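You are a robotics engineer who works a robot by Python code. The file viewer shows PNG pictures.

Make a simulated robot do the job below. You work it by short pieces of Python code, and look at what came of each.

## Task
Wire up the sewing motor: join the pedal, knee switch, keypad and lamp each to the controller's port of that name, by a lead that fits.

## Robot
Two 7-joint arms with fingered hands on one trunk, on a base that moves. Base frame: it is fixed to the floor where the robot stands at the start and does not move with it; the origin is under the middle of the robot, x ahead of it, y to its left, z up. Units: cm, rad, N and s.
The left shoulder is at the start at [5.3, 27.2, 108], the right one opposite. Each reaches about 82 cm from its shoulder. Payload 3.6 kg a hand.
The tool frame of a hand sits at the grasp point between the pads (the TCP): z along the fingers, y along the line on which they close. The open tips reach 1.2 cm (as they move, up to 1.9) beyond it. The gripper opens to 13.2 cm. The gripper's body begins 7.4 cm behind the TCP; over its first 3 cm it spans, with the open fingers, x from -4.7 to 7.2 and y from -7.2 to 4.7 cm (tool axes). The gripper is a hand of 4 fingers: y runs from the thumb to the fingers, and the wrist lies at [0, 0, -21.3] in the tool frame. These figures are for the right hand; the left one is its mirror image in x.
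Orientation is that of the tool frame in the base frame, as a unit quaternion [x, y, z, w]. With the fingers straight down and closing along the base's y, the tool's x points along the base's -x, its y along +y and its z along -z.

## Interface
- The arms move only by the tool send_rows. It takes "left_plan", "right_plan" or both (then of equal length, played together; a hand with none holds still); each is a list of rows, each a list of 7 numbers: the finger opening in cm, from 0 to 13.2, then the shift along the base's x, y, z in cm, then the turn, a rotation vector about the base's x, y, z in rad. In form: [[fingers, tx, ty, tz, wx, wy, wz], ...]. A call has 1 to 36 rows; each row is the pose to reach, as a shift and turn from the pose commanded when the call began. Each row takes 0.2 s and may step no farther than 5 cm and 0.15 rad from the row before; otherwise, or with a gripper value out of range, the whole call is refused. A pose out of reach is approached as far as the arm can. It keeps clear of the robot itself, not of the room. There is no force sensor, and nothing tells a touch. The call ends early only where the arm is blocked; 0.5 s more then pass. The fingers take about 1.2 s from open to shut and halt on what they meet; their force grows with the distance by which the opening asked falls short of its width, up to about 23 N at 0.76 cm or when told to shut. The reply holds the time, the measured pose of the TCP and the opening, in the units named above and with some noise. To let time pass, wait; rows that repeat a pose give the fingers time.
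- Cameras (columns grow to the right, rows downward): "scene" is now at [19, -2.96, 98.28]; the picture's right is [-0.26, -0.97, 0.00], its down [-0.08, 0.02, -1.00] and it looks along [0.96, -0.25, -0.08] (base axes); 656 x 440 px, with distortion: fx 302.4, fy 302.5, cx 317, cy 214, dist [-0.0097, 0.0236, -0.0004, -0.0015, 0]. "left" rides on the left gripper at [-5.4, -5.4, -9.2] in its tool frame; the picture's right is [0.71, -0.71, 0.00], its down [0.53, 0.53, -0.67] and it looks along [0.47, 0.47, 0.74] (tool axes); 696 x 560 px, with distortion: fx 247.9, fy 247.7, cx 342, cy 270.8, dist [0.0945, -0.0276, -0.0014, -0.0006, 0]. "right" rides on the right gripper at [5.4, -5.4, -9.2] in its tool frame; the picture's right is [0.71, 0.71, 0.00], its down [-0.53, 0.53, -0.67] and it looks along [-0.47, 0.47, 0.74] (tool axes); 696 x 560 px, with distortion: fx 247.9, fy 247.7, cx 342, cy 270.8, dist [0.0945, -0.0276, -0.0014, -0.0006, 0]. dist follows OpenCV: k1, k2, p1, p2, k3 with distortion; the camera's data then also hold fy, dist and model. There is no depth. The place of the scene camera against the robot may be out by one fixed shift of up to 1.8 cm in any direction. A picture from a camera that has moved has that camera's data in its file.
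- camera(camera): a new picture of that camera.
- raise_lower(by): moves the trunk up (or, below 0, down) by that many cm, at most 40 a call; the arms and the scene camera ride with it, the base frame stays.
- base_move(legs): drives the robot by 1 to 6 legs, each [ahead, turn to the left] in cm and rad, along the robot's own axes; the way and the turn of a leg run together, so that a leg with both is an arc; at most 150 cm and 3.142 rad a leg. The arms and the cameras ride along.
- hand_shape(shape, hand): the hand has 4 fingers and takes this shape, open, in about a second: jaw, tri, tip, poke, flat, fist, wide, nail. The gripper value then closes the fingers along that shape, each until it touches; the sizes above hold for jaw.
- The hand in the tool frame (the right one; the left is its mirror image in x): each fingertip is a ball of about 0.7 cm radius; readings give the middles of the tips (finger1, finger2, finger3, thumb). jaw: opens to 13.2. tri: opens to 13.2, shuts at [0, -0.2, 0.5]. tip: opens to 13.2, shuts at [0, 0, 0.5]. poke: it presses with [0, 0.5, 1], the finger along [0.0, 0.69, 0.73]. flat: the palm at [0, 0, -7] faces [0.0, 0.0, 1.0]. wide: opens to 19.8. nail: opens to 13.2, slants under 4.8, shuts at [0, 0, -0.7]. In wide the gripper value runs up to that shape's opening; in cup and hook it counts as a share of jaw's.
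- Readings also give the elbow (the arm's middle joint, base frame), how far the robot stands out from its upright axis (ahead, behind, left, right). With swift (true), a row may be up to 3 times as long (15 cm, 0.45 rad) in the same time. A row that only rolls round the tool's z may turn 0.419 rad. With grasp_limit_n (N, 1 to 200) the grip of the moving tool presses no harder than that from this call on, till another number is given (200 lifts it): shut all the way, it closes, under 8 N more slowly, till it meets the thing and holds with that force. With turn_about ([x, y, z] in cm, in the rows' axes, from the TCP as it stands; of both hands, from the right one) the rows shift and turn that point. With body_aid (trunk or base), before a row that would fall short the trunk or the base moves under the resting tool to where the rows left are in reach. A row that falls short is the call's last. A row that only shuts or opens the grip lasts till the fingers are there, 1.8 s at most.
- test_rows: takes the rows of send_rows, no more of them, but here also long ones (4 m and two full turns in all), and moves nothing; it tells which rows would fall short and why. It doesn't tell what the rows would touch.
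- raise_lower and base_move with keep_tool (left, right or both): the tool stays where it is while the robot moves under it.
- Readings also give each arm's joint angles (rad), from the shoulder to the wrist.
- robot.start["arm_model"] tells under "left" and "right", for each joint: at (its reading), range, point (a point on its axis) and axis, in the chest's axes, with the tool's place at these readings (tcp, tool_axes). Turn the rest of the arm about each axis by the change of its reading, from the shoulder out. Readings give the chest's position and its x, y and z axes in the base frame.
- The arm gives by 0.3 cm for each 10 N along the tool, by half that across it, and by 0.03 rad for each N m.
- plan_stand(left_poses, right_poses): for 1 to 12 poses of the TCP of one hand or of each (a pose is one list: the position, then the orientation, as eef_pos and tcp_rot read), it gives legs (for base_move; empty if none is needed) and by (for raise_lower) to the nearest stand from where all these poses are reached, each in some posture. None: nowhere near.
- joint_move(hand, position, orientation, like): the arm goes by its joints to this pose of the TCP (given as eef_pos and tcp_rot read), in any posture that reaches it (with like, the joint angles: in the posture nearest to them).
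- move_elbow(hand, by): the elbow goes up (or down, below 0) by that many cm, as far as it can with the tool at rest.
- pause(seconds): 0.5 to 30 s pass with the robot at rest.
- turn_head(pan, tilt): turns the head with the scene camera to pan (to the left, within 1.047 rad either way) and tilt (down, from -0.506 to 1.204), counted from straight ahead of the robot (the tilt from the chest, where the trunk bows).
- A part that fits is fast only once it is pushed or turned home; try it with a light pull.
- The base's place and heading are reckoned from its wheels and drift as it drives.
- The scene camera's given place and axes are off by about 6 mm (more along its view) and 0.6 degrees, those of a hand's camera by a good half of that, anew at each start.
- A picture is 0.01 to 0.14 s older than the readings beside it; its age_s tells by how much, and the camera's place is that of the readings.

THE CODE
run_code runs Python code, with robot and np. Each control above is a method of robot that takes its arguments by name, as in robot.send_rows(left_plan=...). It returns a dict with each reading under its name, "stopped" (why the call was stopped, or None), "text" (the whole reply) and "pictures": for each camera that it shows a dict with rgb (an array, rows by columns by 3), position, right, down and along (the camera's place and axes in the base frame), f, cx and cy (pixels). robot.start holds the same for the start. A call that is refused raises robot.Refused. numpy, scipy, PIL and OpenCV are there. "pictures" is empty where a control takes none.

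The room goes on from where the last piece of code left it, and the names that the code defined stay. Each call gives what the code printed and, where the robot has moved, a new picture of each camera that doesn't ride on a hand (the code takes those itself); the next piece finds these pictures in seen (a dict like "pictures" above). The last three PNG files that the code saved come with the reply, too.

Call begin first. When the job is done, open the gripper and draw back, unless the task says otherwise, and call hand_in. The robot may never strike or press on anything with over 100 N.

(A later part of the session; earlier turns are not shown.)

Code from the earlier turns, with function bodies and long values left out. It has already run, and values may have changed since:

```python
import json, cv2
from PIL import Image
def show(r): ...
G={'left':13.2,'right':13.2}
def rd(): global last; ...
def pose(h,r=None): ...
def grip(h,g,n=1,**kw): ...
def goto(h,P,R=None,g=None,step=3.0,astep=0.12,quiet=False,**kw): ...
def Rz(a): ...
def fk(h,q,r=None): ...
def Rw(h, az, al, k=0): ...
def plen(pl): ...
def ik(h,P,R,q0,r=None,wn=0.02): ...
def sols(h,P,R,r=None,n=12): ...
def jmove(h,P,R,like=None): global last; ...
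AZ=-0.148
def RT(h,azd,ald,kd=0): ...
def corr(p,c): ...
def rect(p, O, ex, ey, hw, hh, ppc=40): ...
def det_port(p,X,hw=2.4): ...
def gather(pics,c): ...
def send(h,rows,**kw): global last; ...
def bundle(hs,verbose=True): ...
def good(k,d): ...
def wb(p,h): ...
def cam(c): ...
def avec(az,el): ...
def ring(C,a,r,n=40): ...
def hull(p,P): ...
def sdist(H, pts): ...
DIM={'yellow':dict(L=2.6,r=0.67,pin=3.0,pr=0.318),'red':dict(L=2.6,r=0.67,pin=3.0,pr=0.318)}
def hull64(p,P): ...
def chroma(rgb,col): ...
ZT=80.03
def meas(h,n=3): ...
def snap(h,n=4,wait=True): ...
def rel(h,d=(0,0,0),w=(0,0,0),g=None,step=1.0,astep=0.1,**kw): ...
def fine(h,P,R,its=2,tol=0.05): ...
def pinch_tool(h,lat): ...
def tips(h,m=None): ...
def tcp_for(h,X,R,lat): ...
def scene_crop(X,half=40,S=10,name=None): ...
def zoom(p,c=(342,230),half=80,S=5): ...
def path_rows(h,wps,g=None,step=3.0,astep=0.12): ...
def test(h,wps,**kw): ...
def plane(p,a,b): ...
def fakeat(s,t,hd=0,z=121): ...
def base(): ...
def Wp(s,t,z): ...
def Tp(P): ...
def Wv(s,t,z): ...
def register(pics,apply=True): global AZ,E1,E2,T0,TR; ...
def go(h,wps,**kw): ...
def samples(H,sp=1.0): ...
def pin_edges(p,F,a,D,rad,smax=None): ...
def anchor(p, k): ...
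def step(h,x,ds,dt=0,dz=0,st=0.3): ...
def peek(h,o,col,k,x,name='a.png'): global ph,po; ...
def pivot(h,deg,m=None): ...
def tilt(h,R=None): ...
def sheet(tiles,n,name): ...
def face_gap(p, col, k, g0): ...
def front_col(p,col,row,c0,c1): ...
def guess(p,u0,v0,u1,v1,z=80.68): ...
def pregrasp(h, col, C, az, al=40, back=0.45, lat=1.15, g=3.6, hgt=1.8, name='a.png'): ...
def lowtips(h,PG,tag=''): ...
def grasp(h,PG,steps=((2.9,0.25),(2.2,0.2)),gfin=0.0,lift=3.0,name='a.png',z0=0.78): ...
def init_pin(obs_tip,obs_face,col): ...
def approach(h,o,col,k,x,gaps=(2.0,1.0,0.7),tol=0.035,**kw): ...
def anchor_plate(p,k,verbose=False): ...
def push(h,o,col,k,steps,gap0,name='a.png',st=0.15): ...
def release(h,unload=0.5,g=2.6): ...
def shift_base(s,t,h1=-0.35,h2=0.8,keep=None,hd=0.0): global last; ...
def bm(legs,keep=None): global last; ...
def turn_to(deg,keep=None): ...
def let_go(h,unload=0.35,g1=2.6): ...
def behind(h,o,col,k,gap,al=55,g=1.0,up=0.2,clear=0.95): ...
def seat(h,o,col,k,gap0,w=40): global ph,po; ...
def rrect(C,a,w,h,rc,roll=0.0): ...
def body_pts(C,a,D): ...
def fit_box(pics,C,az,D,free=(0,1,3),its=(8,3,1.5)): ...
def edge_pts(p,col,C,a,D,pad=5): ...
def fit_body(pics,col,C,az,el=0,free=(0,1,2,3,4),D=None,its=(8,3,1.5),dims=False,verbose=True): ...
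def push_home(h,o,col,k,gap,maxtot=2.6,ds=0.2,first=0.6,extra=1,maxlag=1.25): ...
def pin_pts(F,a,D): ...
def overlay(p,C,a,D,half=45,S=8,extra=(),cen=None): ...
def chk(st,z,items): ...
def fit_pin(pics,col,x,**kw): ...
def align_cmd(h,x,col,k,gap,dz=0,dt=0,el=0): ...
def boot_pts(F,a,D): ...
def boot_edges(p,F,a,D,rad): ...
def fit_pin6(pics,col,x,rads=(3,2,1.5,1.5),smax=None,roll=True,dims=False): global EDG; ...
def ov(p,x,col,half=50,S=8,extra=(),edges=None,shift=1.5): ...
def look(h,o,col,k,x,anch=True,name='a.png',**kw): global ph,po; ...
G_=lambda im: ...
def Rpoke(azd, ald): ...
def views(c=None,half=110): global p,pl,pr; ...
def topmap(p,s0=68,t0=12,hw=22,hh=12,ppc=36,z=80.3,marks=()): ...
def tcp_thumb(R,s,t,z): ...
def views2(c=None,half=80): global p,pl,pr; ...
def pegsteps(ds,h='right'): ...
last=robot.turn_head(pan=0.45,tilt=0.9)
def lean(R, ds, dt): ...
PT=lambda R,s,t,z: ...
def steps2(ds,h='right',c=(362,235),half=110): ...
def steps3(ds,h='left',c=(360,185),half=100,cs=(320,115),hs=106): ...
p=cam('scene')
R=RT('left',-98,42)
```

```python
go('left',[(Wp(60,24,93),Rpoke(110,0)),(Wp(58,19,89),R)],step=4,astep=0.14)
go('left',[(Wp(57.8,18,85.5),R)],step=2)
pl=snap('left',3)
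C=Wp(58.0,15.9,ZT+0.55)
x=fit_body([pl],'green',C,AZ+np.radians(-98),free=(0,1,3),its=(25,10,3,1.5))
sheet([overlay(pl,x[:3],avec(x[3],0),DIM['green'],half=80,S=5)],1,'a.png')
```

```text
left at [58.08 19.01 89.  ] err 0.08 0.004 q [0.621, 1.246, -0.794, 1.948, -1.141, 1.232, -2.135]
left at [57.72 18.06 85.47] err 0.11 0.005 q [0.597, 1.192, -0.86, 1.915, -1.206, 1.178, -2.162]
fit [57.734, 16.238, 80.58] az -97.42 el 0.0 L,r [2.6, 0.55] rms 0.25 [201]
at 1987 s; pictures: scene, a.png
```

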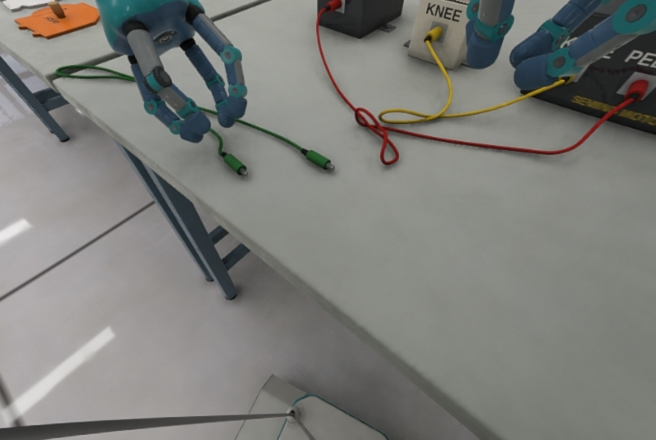

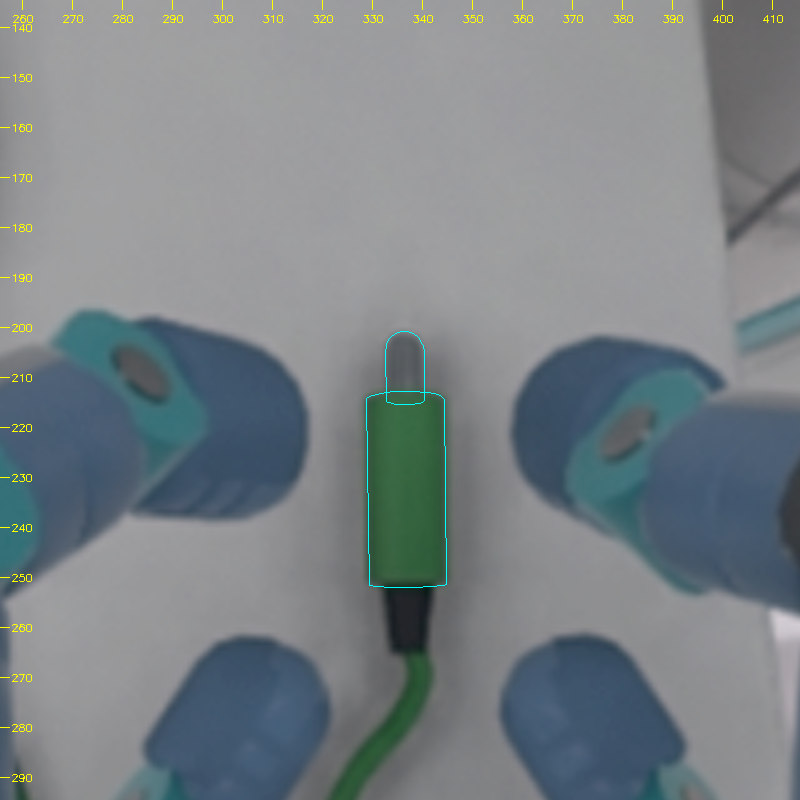

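```python
PG=pregrasp('left','green',x[:3],x[3],al=42,back=0.85,lat=1.05,g=3.4,name='b.png')
grasp('left',PG,steps=((2.7,0.22),(2.1,0.17),(1.3,0.05)),gfin=0.6,z0=0.8)
```

```text
left at [57.73 16.16 84.31] err 0.12 0.009 q [0.581, 1.157, -0.88, 1.939, -1.264, 1.127, -2.115]
fine left residual [0.04 0.01 0.08] [-0.004, 0.0, 0.006]
fit [57.81, 16.319, 80.58] az -97.27 el 0.0 L,r [2.6, 0.55] rms 0.34 [223]
fine left residual [ 0.02 -0.09  0.  ] [-0.004, -0.001, -0.001]
fit [57.609, 16.242, 80.58] az -97.1 el 0.0 L,r [2.6, 0.55] rms 0.33 [221]
low tips: along -1.16 lateral 0.18 z [2.03 2.07] q [0.583, 1.145, -0.888, 1.92, -1.272, 1.133, -2.121]
down low tips: along -0.88 lateral 0.01 z [0.79 0.83] half span 1.68 gap 3.27 [-2.39 -0.02  0.55  0.05  2.45  0.5   2.39  0.03  0.51 -0.1  -2.27  0.59]
2.7 low tips: along -0.73 lateral -0.05 z [0.61 0.73] half span 1.4 gap 2.65 [-2.06 -0.07  0.59  0.02  2.02  0.6   1.98  0.02  0.48  0.05 -1.97  0.5 ]
2.1 low tips: along -0.42 lateral 0.02 z [0.67 0.65] half span 1.24 gap 2.08 [-1.61  0.08  0.49  0.02  1.77  0.56  1.79  0.03  0.59  0.03 -1.68  0.52]
1.3 low tips: along -0.44 lateral 0.1 z [1.01 1.1 ] half span 0.93 gap 1.77 [-0.38  0.06 -0.05 -0.02  1.34  0.5   1.29  0.04  0.37  0.   -0.71  0.06]
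shut low tips: along -0.49 lateral 0.11 z [1.19 1.23] half span 0.81 gap 1.77 [-0.25  0.05 -0.17  0.03  1.24  0.29  1.13  0.06  0.29  0.   -0.71  0.06]
lifted low tips: along -0.49 lateral 0.17 z [4.08 4.11] half span 0.81 gap 1.77 [-0.25  0.05 -0.17  0.03  1.24  0.29  1.13  0.06  0.29  0.   -0.71  0.06]
at 2021 s; pictures: scene, b.png, a.png
```

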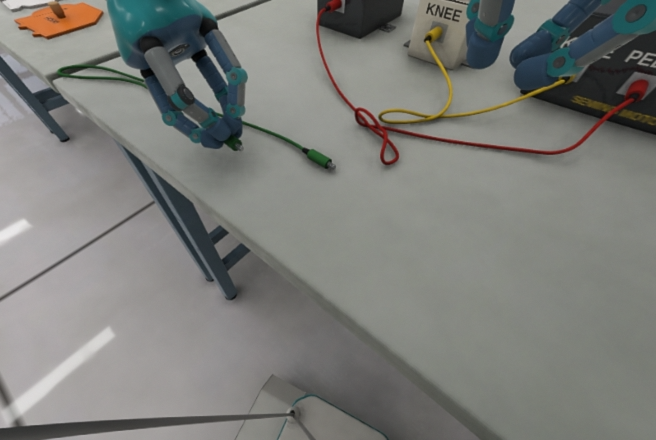

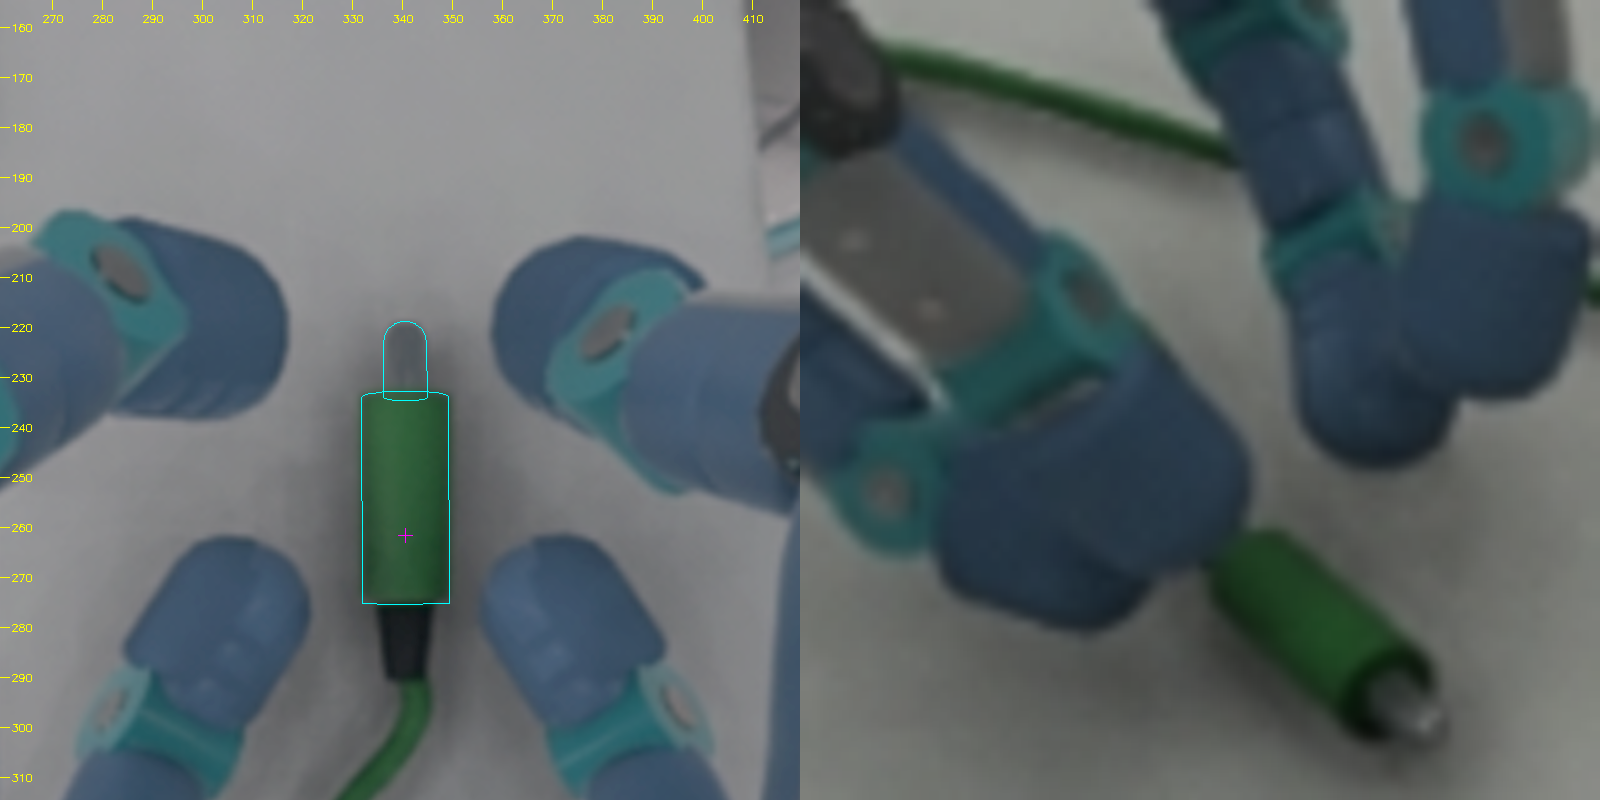

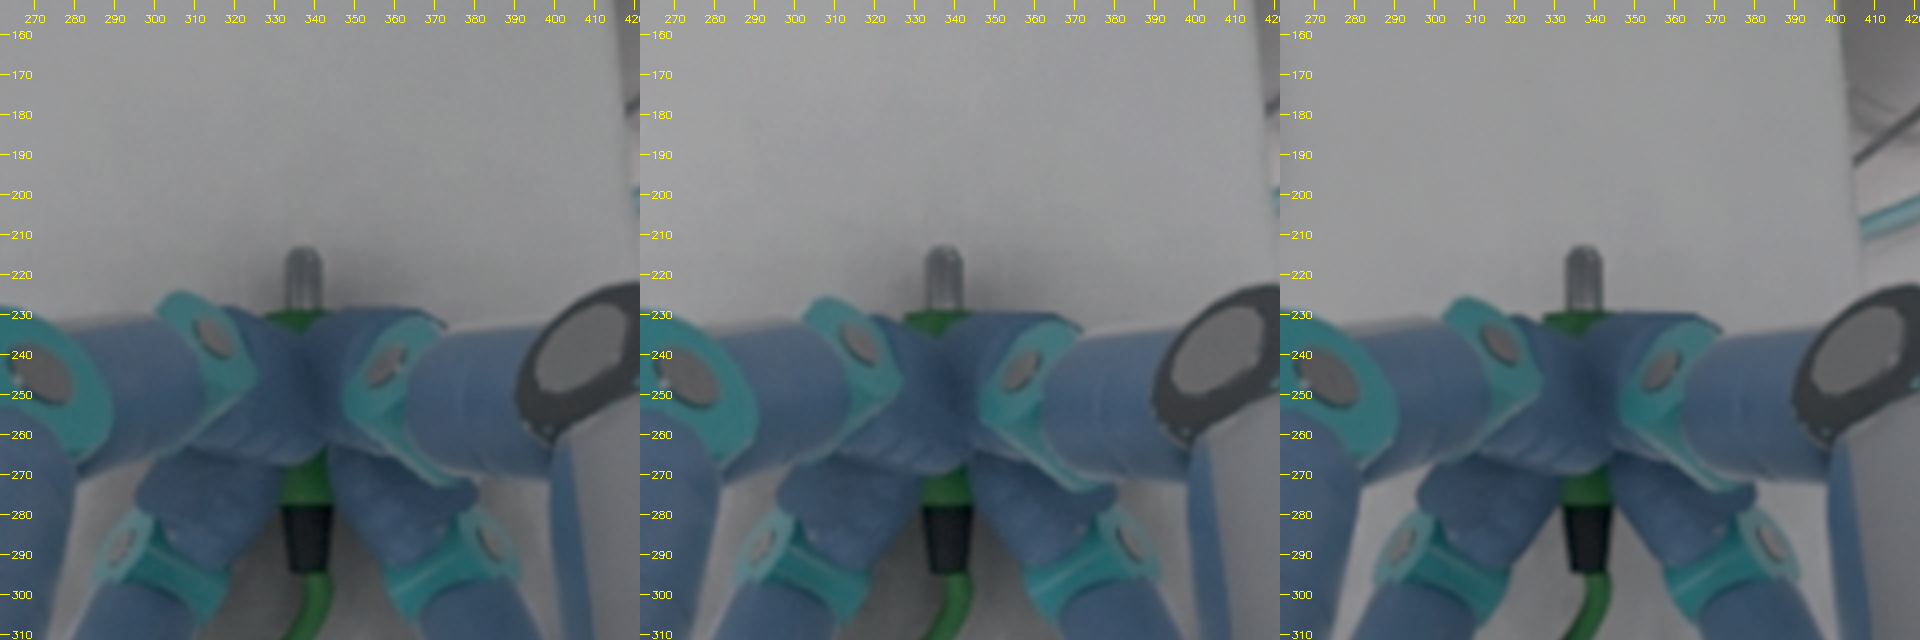

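```python
print(Tp(pose('right')[0]),last['right_joint angles'])
test('right',[(Wp(70,-25,98),RT('right',20,30)),(Wp(66,-48,100),RT('right',20,30))],step=4,astep=0.14)
for az,s,t in((-45,66,-30),(-60,66,-34),(-30,66,-26)):
    test('left',[(Wp(60,0,88),RT('left',-85,42)),(Wp(s,t,86),RT('left',az,42)),(Wp(s,t,81.5),RT('left',az,42))],step=4,astep=0.14)
```

```text
[67.34 -2.76 94.4 ] [1.398, 0.478, -1.199, 1.735, -1.578, 1.428, -0.962]
18 rows: right hand would fall short: row 10, 11, 12, 13, 14, 15, 16, 17, 18 (row 10: joint 4, 6 at its end (1 is at the shoulder); short by 0.4 cm and 0.017 rad; the last pose is in reach with the trunk moved by -15.0 cm; with body_aid the robot looks for a place from which the rows are in reach)
right fingertips at the last pose, as now bent (base frame): [[58.4, -59.5, 100.3], [56.1, -59.8, 99.0], [55.6, -57.2, 99.0], [58.0, -56.7, 100.4]]
15 rows: left hand would fall short: row 14, 15 (row 14: the arm would meet the robot's body; short by 2.2 cm and 0.0 rad; the last pose is in reach with the trunk moved by -30.0 cm; with body_aid the robot looks for a place from which the rows are in reach)
left fingertips at the last pose, as now bent (base frame): [[60.1, -40.6, 81.8], [60.4, -39.8, 80.7], [59.0, -40.8, 80.7], [59.8, -41.3, 81.8]]
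16 rows: left hand would fall short: row 14, 15, 16 (row 14: the arm would meet the robot's body; short by 2.0 cm and 0.017 rad; no clear posture reaches the last pose from here; it does with the tool turned by [-0.227, 0.07, -0.122] rad about the base axes; with body_aid the robot looks for a place from which the rows are in reach)
left fingertips at the last pose, as now bent (base frame): [[59.4, -44.6, 81.8], [59.9, -43.9, 80.7], [58.2, -44.5, 80.7], [58.9, -45.2, 81.8]]
14 rows: every row is in reach
left fingertips at the last pose, as now bent (base frame): [[60.8, -36.6, 81.8], [60.9, -35.8, 80.7], [59.8, -37.1, 80.7], [60.7, -37.4, 81.8]]
at 2023 s; pictures: scene
```

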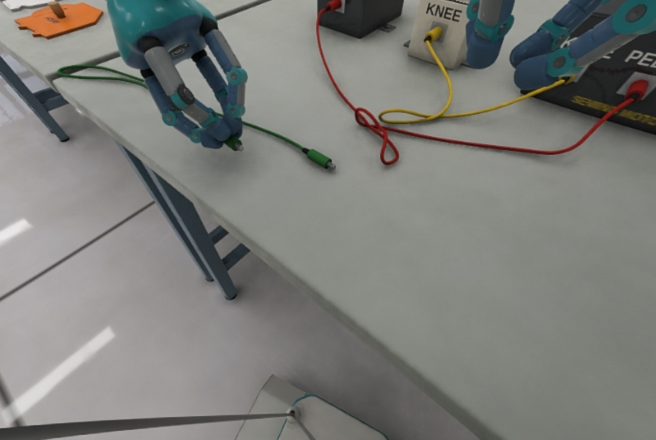

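```python
go('right',[(Wp(72,-25,97),RT('right',30,20)),(Wp(76,-46,95),RT('right',20,25))],step=4,astep=0.14)
robot.turn_head(pan=0.25,tilt=0.85); rd()
go('left',[(Wp(59,12,90),RT('left',-95,42)),(Wp(59.5,0,90),RT('left',-90,42))],step=1.5)
p1=cam('scene')
go('left',[(Wp(61,-12,88),RT('left',-70,42))],step=1.5)
p=cam('scene'); sheet([topmap(p1,68,12,40,18,20),topmap(p,68,12,40,18,20)],1,'a.png')
```

```text
right at [ 76.01 -45.91  95.25] err 0.27 0.004 q [0.737, 1.96, -1.021, 2.365, -1.829, 0.763, -0.031]
left at [59.4  -0.13 89.96] err 0.17 0.007 q [0.841, 0.859, -1.018, 2.168, -1.635, 1.031, -1.328]
left at [ 60.94 -11.83  88.07] err 0.19 0.004 q [0.822, 0.457, -1.126, 2.149, -2.306, 1.134, -0.606]
at 2038 s; pictures: scene, a.png
```

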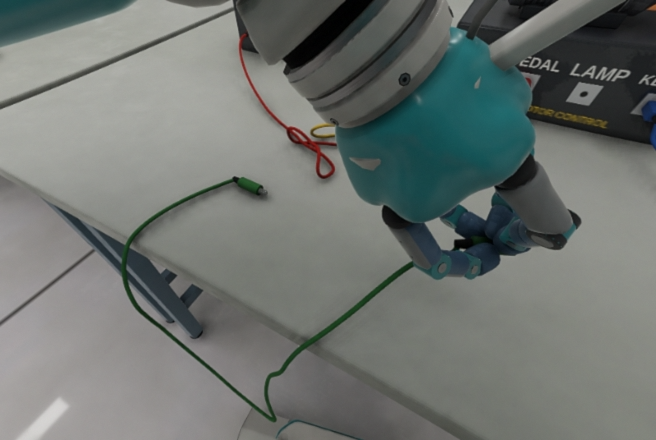

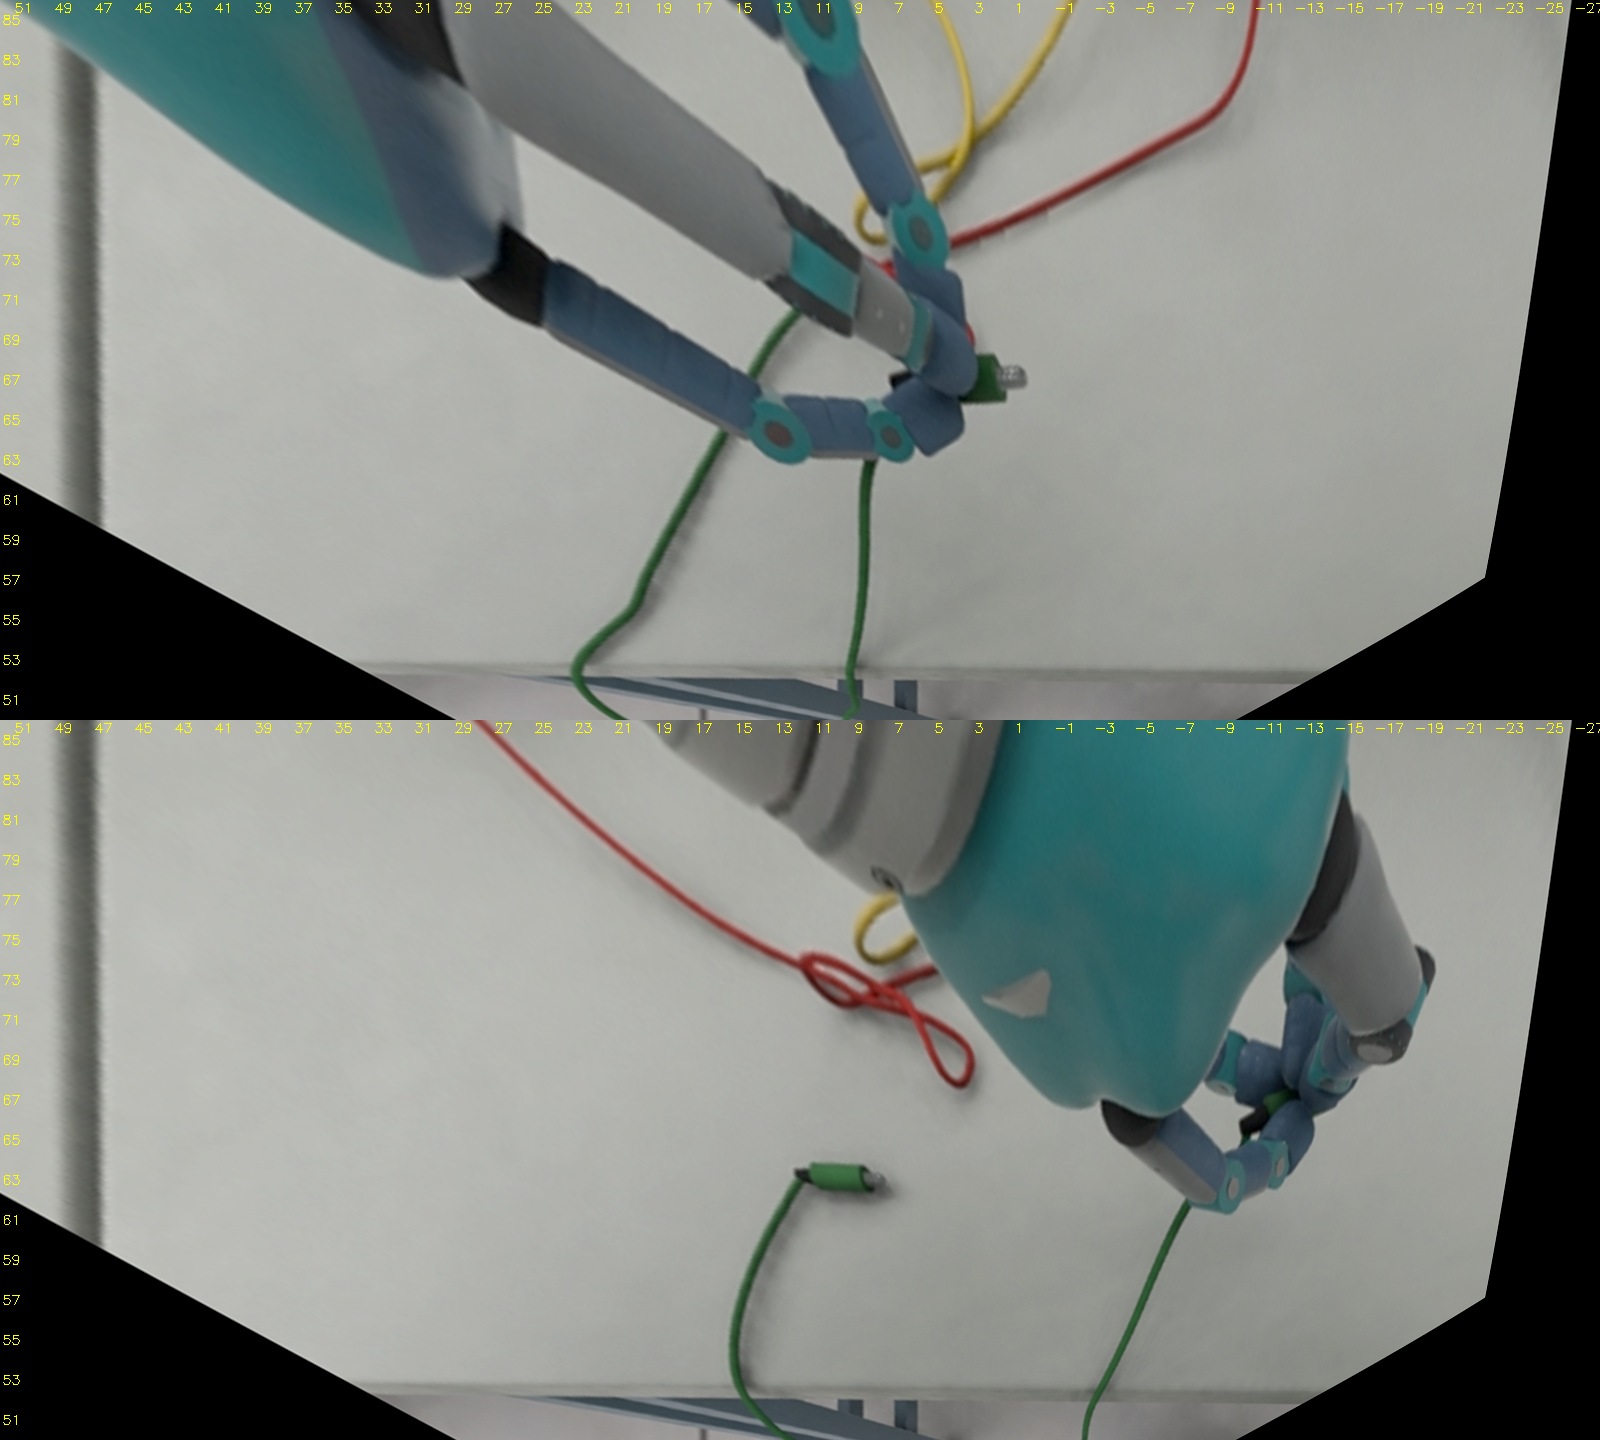

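```python
go('left',[(Wp(68,-18,95),RT('left',-55,45))],step=1.5)
p1=cam('scene')
robot.turn_head(pan=-0.2,tilt=-0.15); rd(); p2=cam('scene')
robot.turn_head(pan=0.3,tilt=0.85); rd()
sheet([G_(p1['rgb']),G_(p2['rgb'])],2,'a.png')
test('left',[(Wp(72,-22,110),RT('left',-50,60)),(Wp(76,-26,128),RT('left',-45,75))],step=4,astep=0.14)
```

```text
left at [ 68.05 -18.22  94.96] err 0.23 0.004 q [0.977, 0.188, -1.023, 1.963, -2.457, 1.29, -0.323]
10 rows: every row is in reach
left fingertips at the last pose, as now bent (base frame): [[70.7, -38.2, 128.3], [71.4, -37.9, 127.1], [70.0, -39.0, 127.1], [70.3, -38.9, 128.5]]
at 2048 s; pictures: scene, a.png
```

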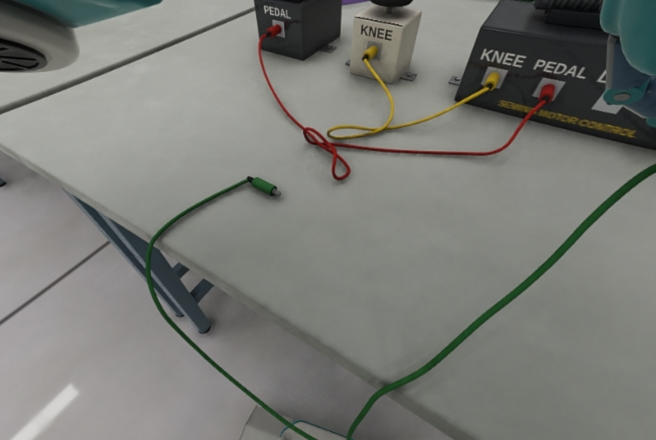

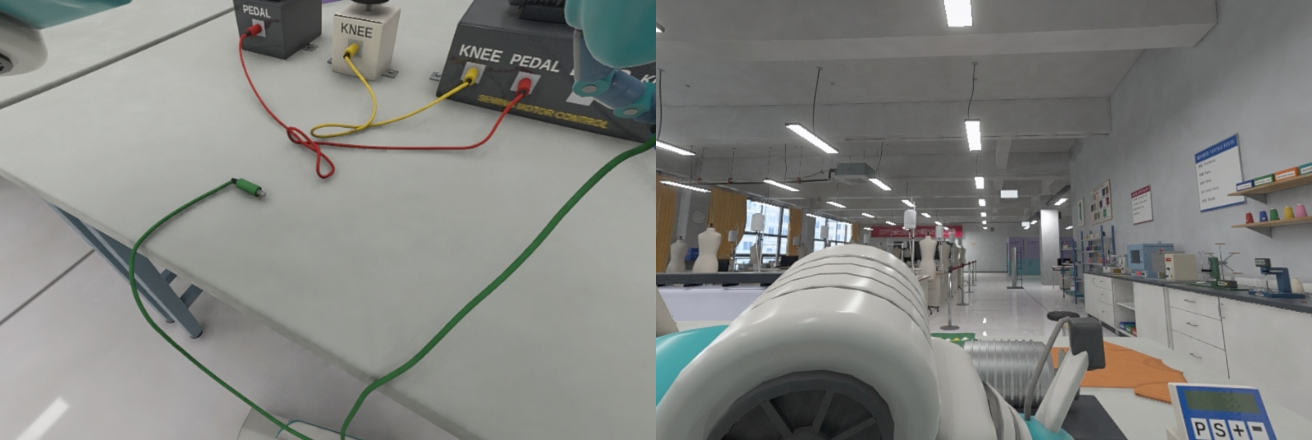

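```python
go('left',[(Wp(74,-22,110),RT('left',-50,58))],step=1.5); p1=cam('scene')
go('left',[(Wp(78,-24,121),RT('left',-45,68))],step=1.0); p2=cam('scene')
sheet([G_(p1['rgb']),G_(p2['rgb'])],2,'a.png')
```

```text
left at [ 74.2  -21.8  110.12] err 0.3 0.002 q [1.222, 0.073, -0.792, 1.824, -2.443, 1.297, -0.265]
left at [ 77.9  -23.99 120.95] err 0.11 0.002 q [1.414, -0.002, -0.658, 1.662, -2.513, 1.251, -0.22]
at 2057 s; pictures: scene, a.png
```

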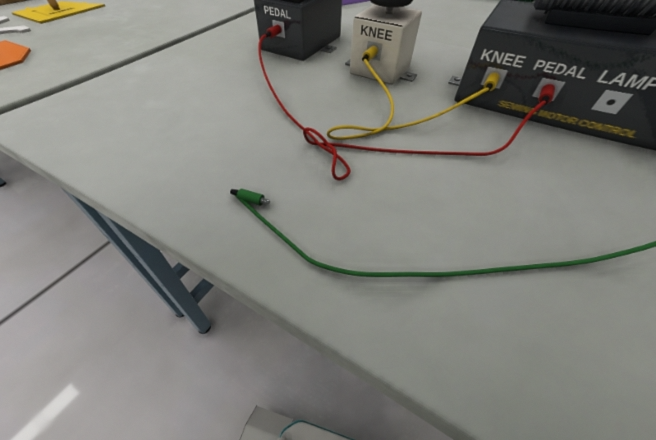

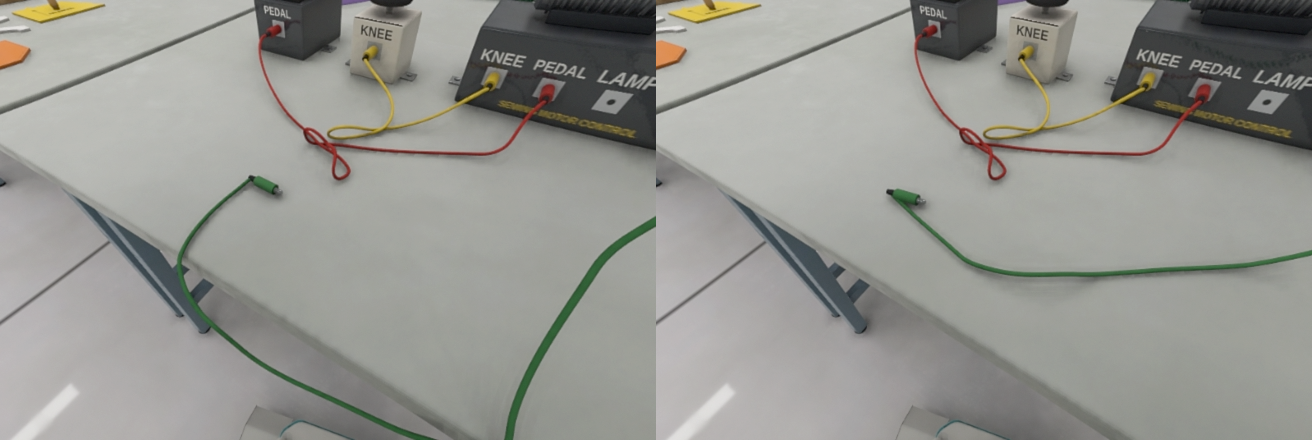

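```python
rel('right',Wv(0,0,5),step=2)
turn_to(-12)
print(Tp(pose('left')[0]),Tp(pose('right')[0]))
robot.turn_head(pan=0.35,tilt=0.8); rd()
for az,s,t in((-45,66,-48),(-30,66,-45),(-15,66,-42)):
    test('left',[(Wp(s+4,t,100),RT('left',az,50)),(Wp(s,t,86),RT('left',az,42)),(Wp(s,t,81.5),RT('left',az,42))],step=4,astep=0.14)
p=cam('scene'); Image.fromarray(topmap(p,70,-20,44,22,20)).save('a.png')
```

```text
base [ 30.63 -10.73] -11.7 None [] L [ 68.32 -41.4  120.84] R [ 57.3  -60.31 100.33]
[ 68.32 -41.4  120.84] [ 57.3  -60.31 100.33]
12 rows: left hand would fall short: row 5, 6, 7, 8, 9, 10, 11, 12 (row 5: the arm would meet the robot's body; short by 3.5 cm and 0.087 rad; no clear posture reaches the last pose from here; with body_aid the robot looks for a place from which the rows are in reach)
left fingertips at the last pose, as now bent (base frame): [[56.8, -58.2, 81.8], [57.1, -57.4, 80.7], [55.7, -58.5, 80.7], [56.5, -59.0, 81.8]]
12 rows: left hand would fall short: row 4, 5, 6, 7, 8, 9, 10, 11, 12 (row 4: the arm would meet the robot's body; short by 2.4 cm and 0.087 rad; no clear posture reaches the last pose from here; with body_aid the robot looks for a place from which the rows are in reach)
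left fingertips at the last pose, as now bent (base frame): [[57.4, -55.3, 81.8], [57.4, -54.4, 80.7], [56.3, -55.8, 80.7], [57.2, -56.1, 81.8]]
14 rows: left hand would fall short: row 5, 6, 7, 8, 9, 10, 11, 12, 13, 14 (row 5: the arm would meet the robot's body; short by 1.5 cm and 0.07 rad; no clear posture reaches the last pose from here; it does with the tool turned by [-0.349, 0.175, -0.349] rad about the base axes; with body_aid the robot looks for a place from which the rows are in reach)
left fingertips at the last pose, as now bent (base frame): [[57.9, -52.3, 81.8], [57.7, -51.4, 80.7], [57.0, -53.0, 80.7], [57.9, -53.1, 81.8]]
at 2067 s; pictures: scene, a.png
```

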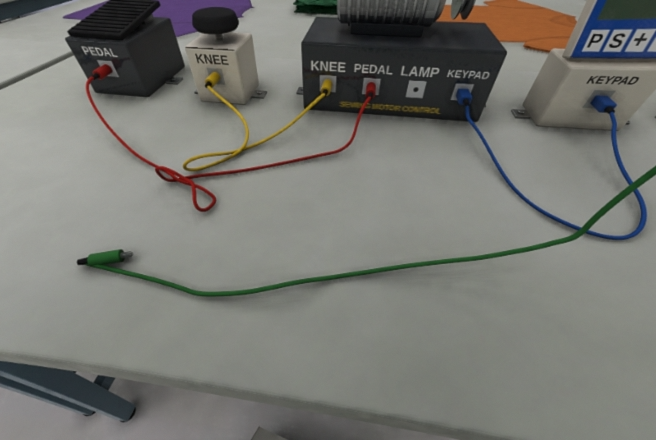

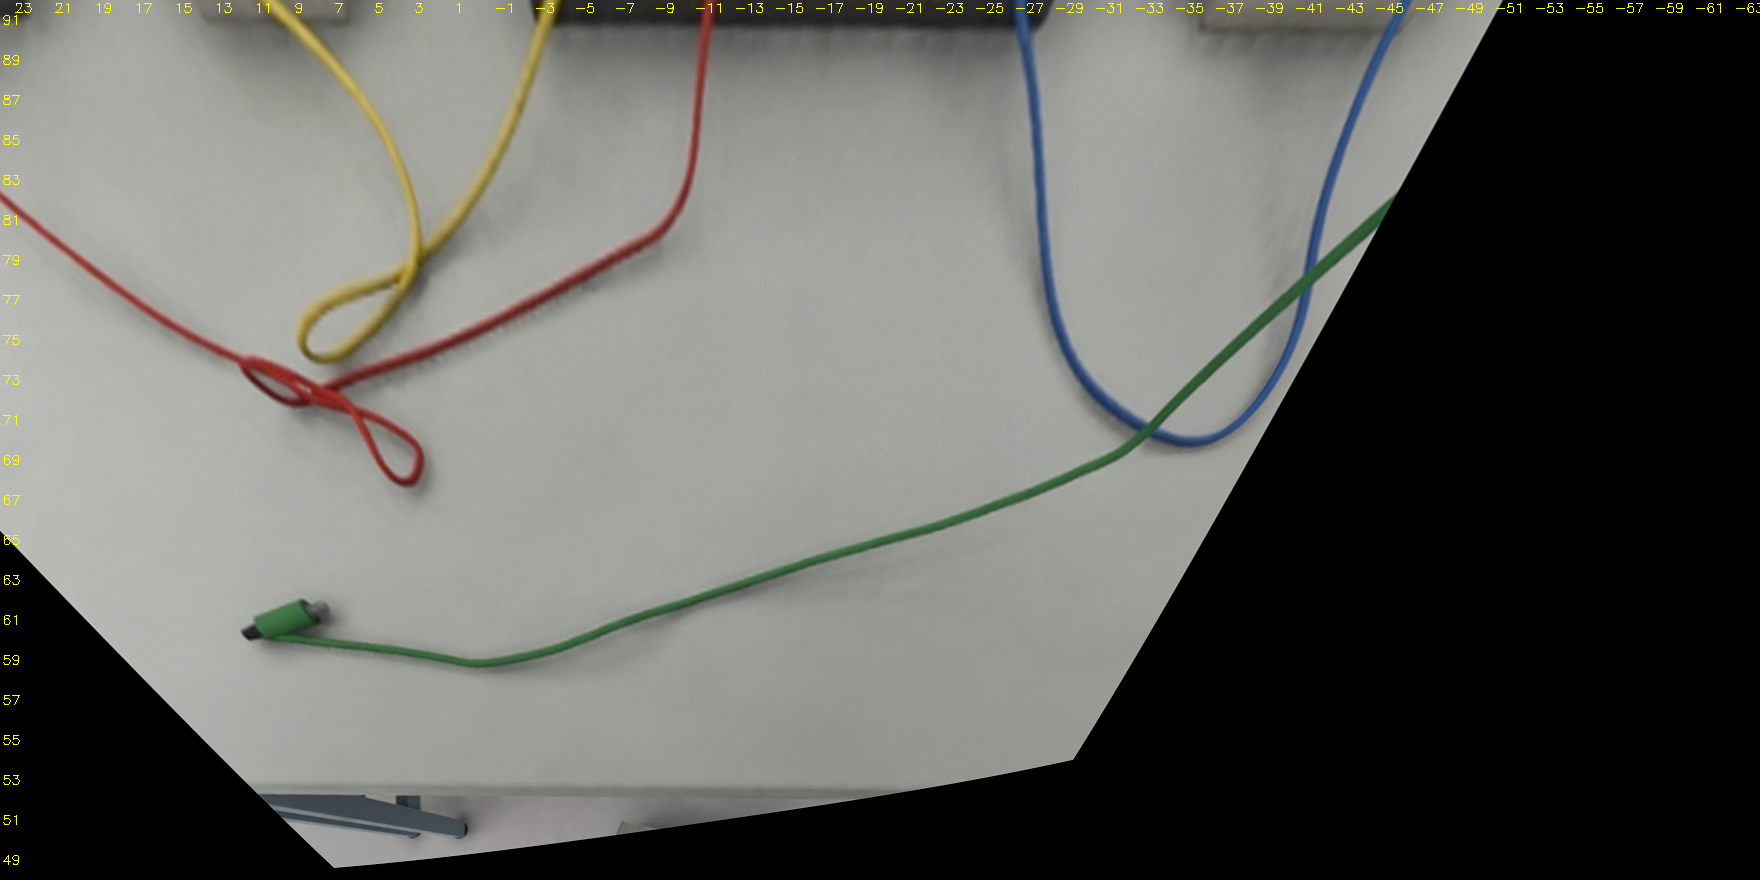

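```python
ims=[]
for i in range(2):
    rel('left',Wv(0,0,3.5),step=0.7); p=cam('scene'); ims.append(topmap(p,62,4,12,8,36))
sheet(ims,2,'a.png'); print(Tp(pose('left')[0]))
```

```text
[ 68.43 -41.53 127.84]
at 2073 s; pictures: scene, a.png
```

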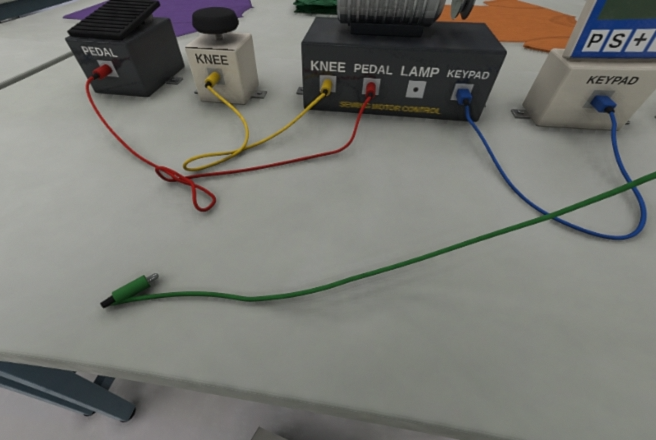

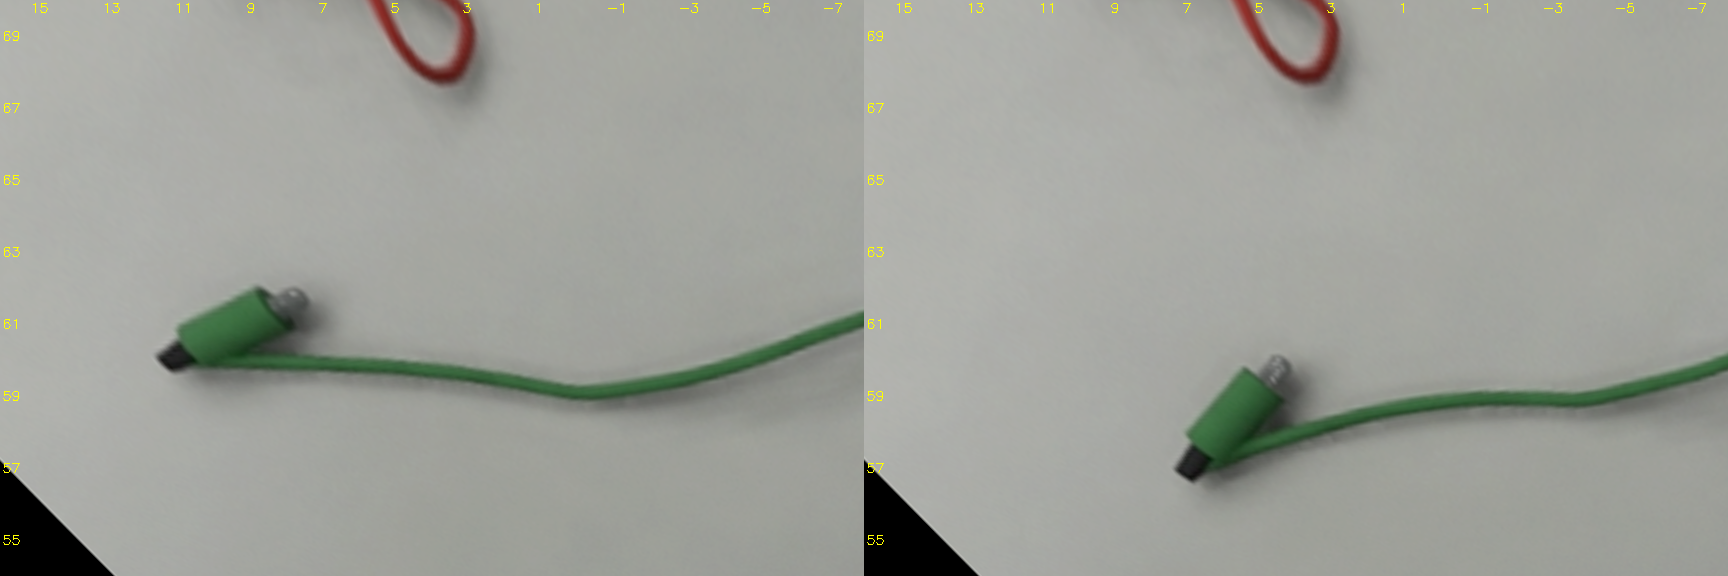

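```python
print(last['trunk travel left (down, up)'])
ims=[]
for by in (8,7,7):
    last=robot.raise_lower(by=by); print(last['stopped'],Tp(pose('left')[0]))
    p=cam('scene'); ims.append(G_(p['rgb']))
sheet(ims,3,'a.png')
```

```text
[-44.0, 23.6]
None [ 68.48 -41.63 135.78]
None [ 68.52 -41.44 142.72]
None [ 68.46 -41.44 149.89]
at 2081 s; pictures: scene, a.png
```

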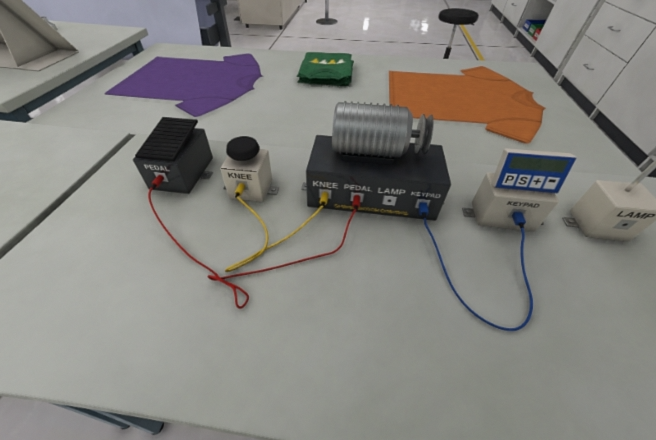

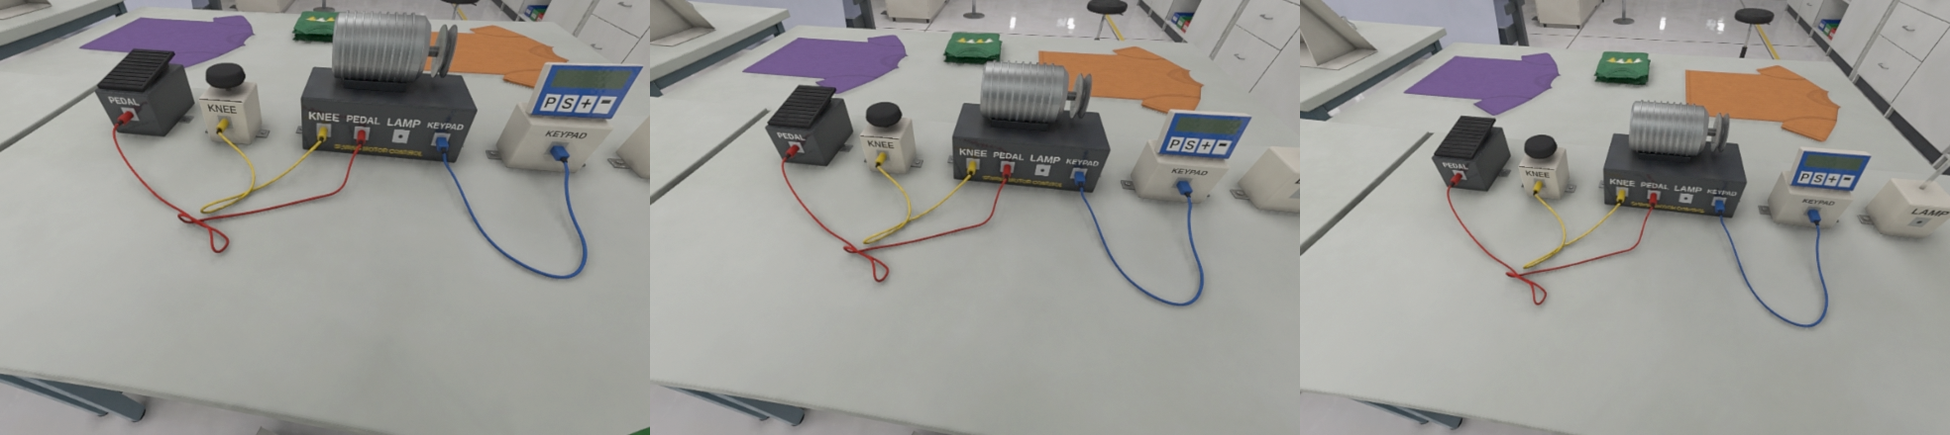

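```python
robot.turn_head(pan=-0.6,tilt=1.1); rd(); p=cam('scene'); pl=snap('left',1)
sheet([G_(pl['rgb'])],1,'a.png'); Image.fromarray(cv2.resize(G_(p['rgb']),None,fx=2,fy=2,interpolation=cv2.INTER_CUBIC)).save('b.png'); print(last['left_finger_gap'],Tp(p['position']))
```

```text
1.77 [ 43.38 -17.79 121.78]
at 2088 s; pictures: scene, a.png, b.png
```

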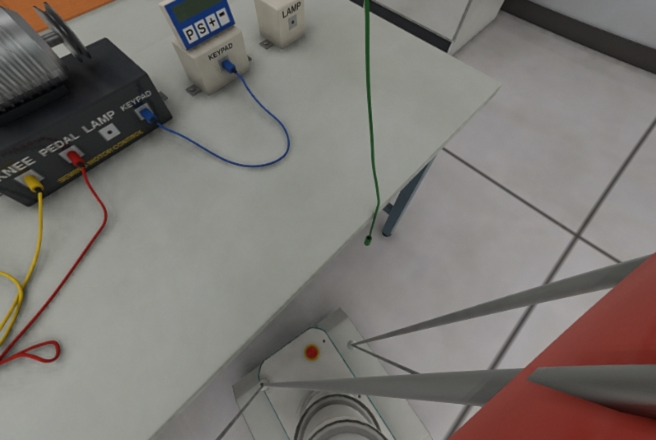

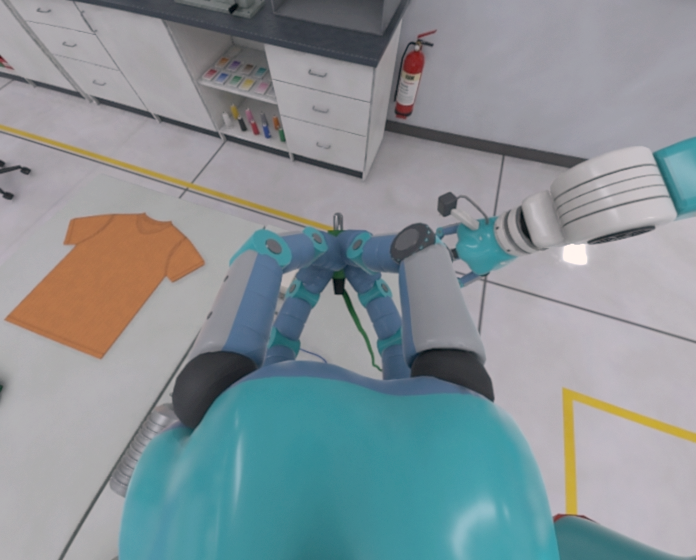

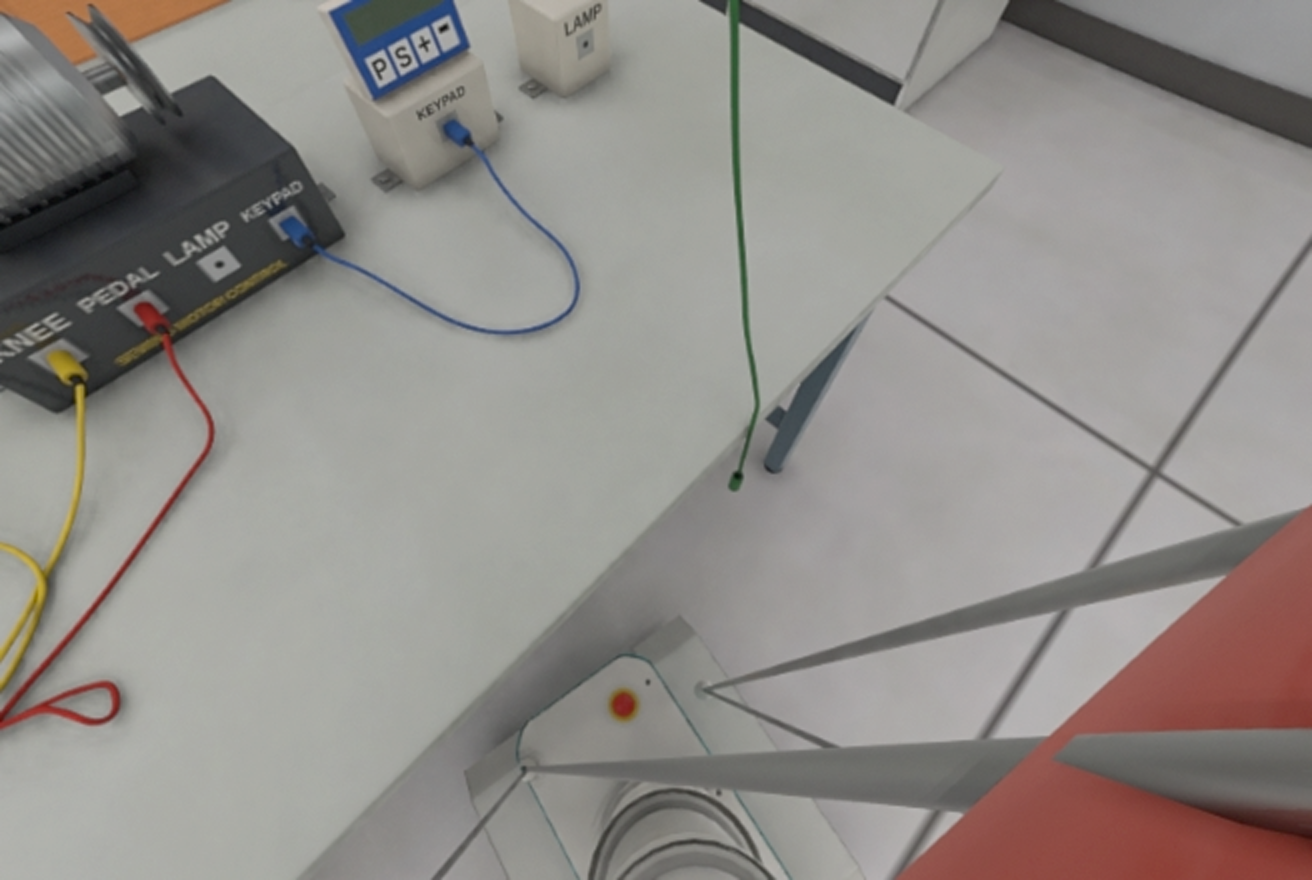

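```python
P,R=pose('left')
test('left',[(Wp(52,-42,150),RT('left',-75,75)),(Wp(52,-42,166),RT('left',-75,88)),(Wp(66,-44,166),RT('left',-60,88))],step=3,astep=0.12)
print(last['left_joint angles'],last['chest position'])
```

```text
17 rows: every row is in reach
left fingertips at the last pose, as now bent (base frame): [[57.5, -54.1, 166.3], [58.3, -54.3, 165.1], [56.6, -54.8, 165.2], [56.9, -54.6, 166.5]]
[1.772, 0.251, -0.888, 1.552, -2.166, 1.018, 0.002] [29.02, -15.4, 138.26]
at 2090 s; pictures: scene
```

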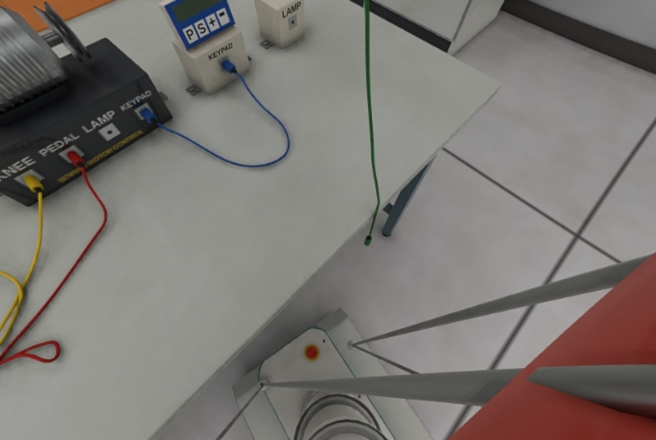

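```python
go('left',[(Wp(52,-42,150),RT('left',-75,75))],step=1.0); p1=cam('scene')
go('left',[(Wp(52,-42,160),RT('left',-75,84))],step=0.8); p2=cam('scene')
go('left',[(Wp(52,-42,168),RT('left',-75,88))],step=0.8); robot.pause(seconds=2); p3=cam('scene')
sheet([zoom(q,(380,200),100,3) for q in(p1,p2,p3)],3,'a.png')
```

```text
left at [ 51.84 -41.92 149.99] err 0.18 0.008 q [1.852, 0.08, -0.887, 1.862, -2.475, 1.229, 0.417]
left at [ 52.07 -42.04 159.97] err 0.08 0.013 q [1.958, 0.115, -0.756, 1.752, -2.457, 1.155, 0.349]
left at [ 51.93 -41.9  168.12] err 0.17 0.008 q [2.157, 0.211, -0.757, 1.588, -2.321, 1.047, 0.363]
at 2106 s; pictures: scene, a.png
```

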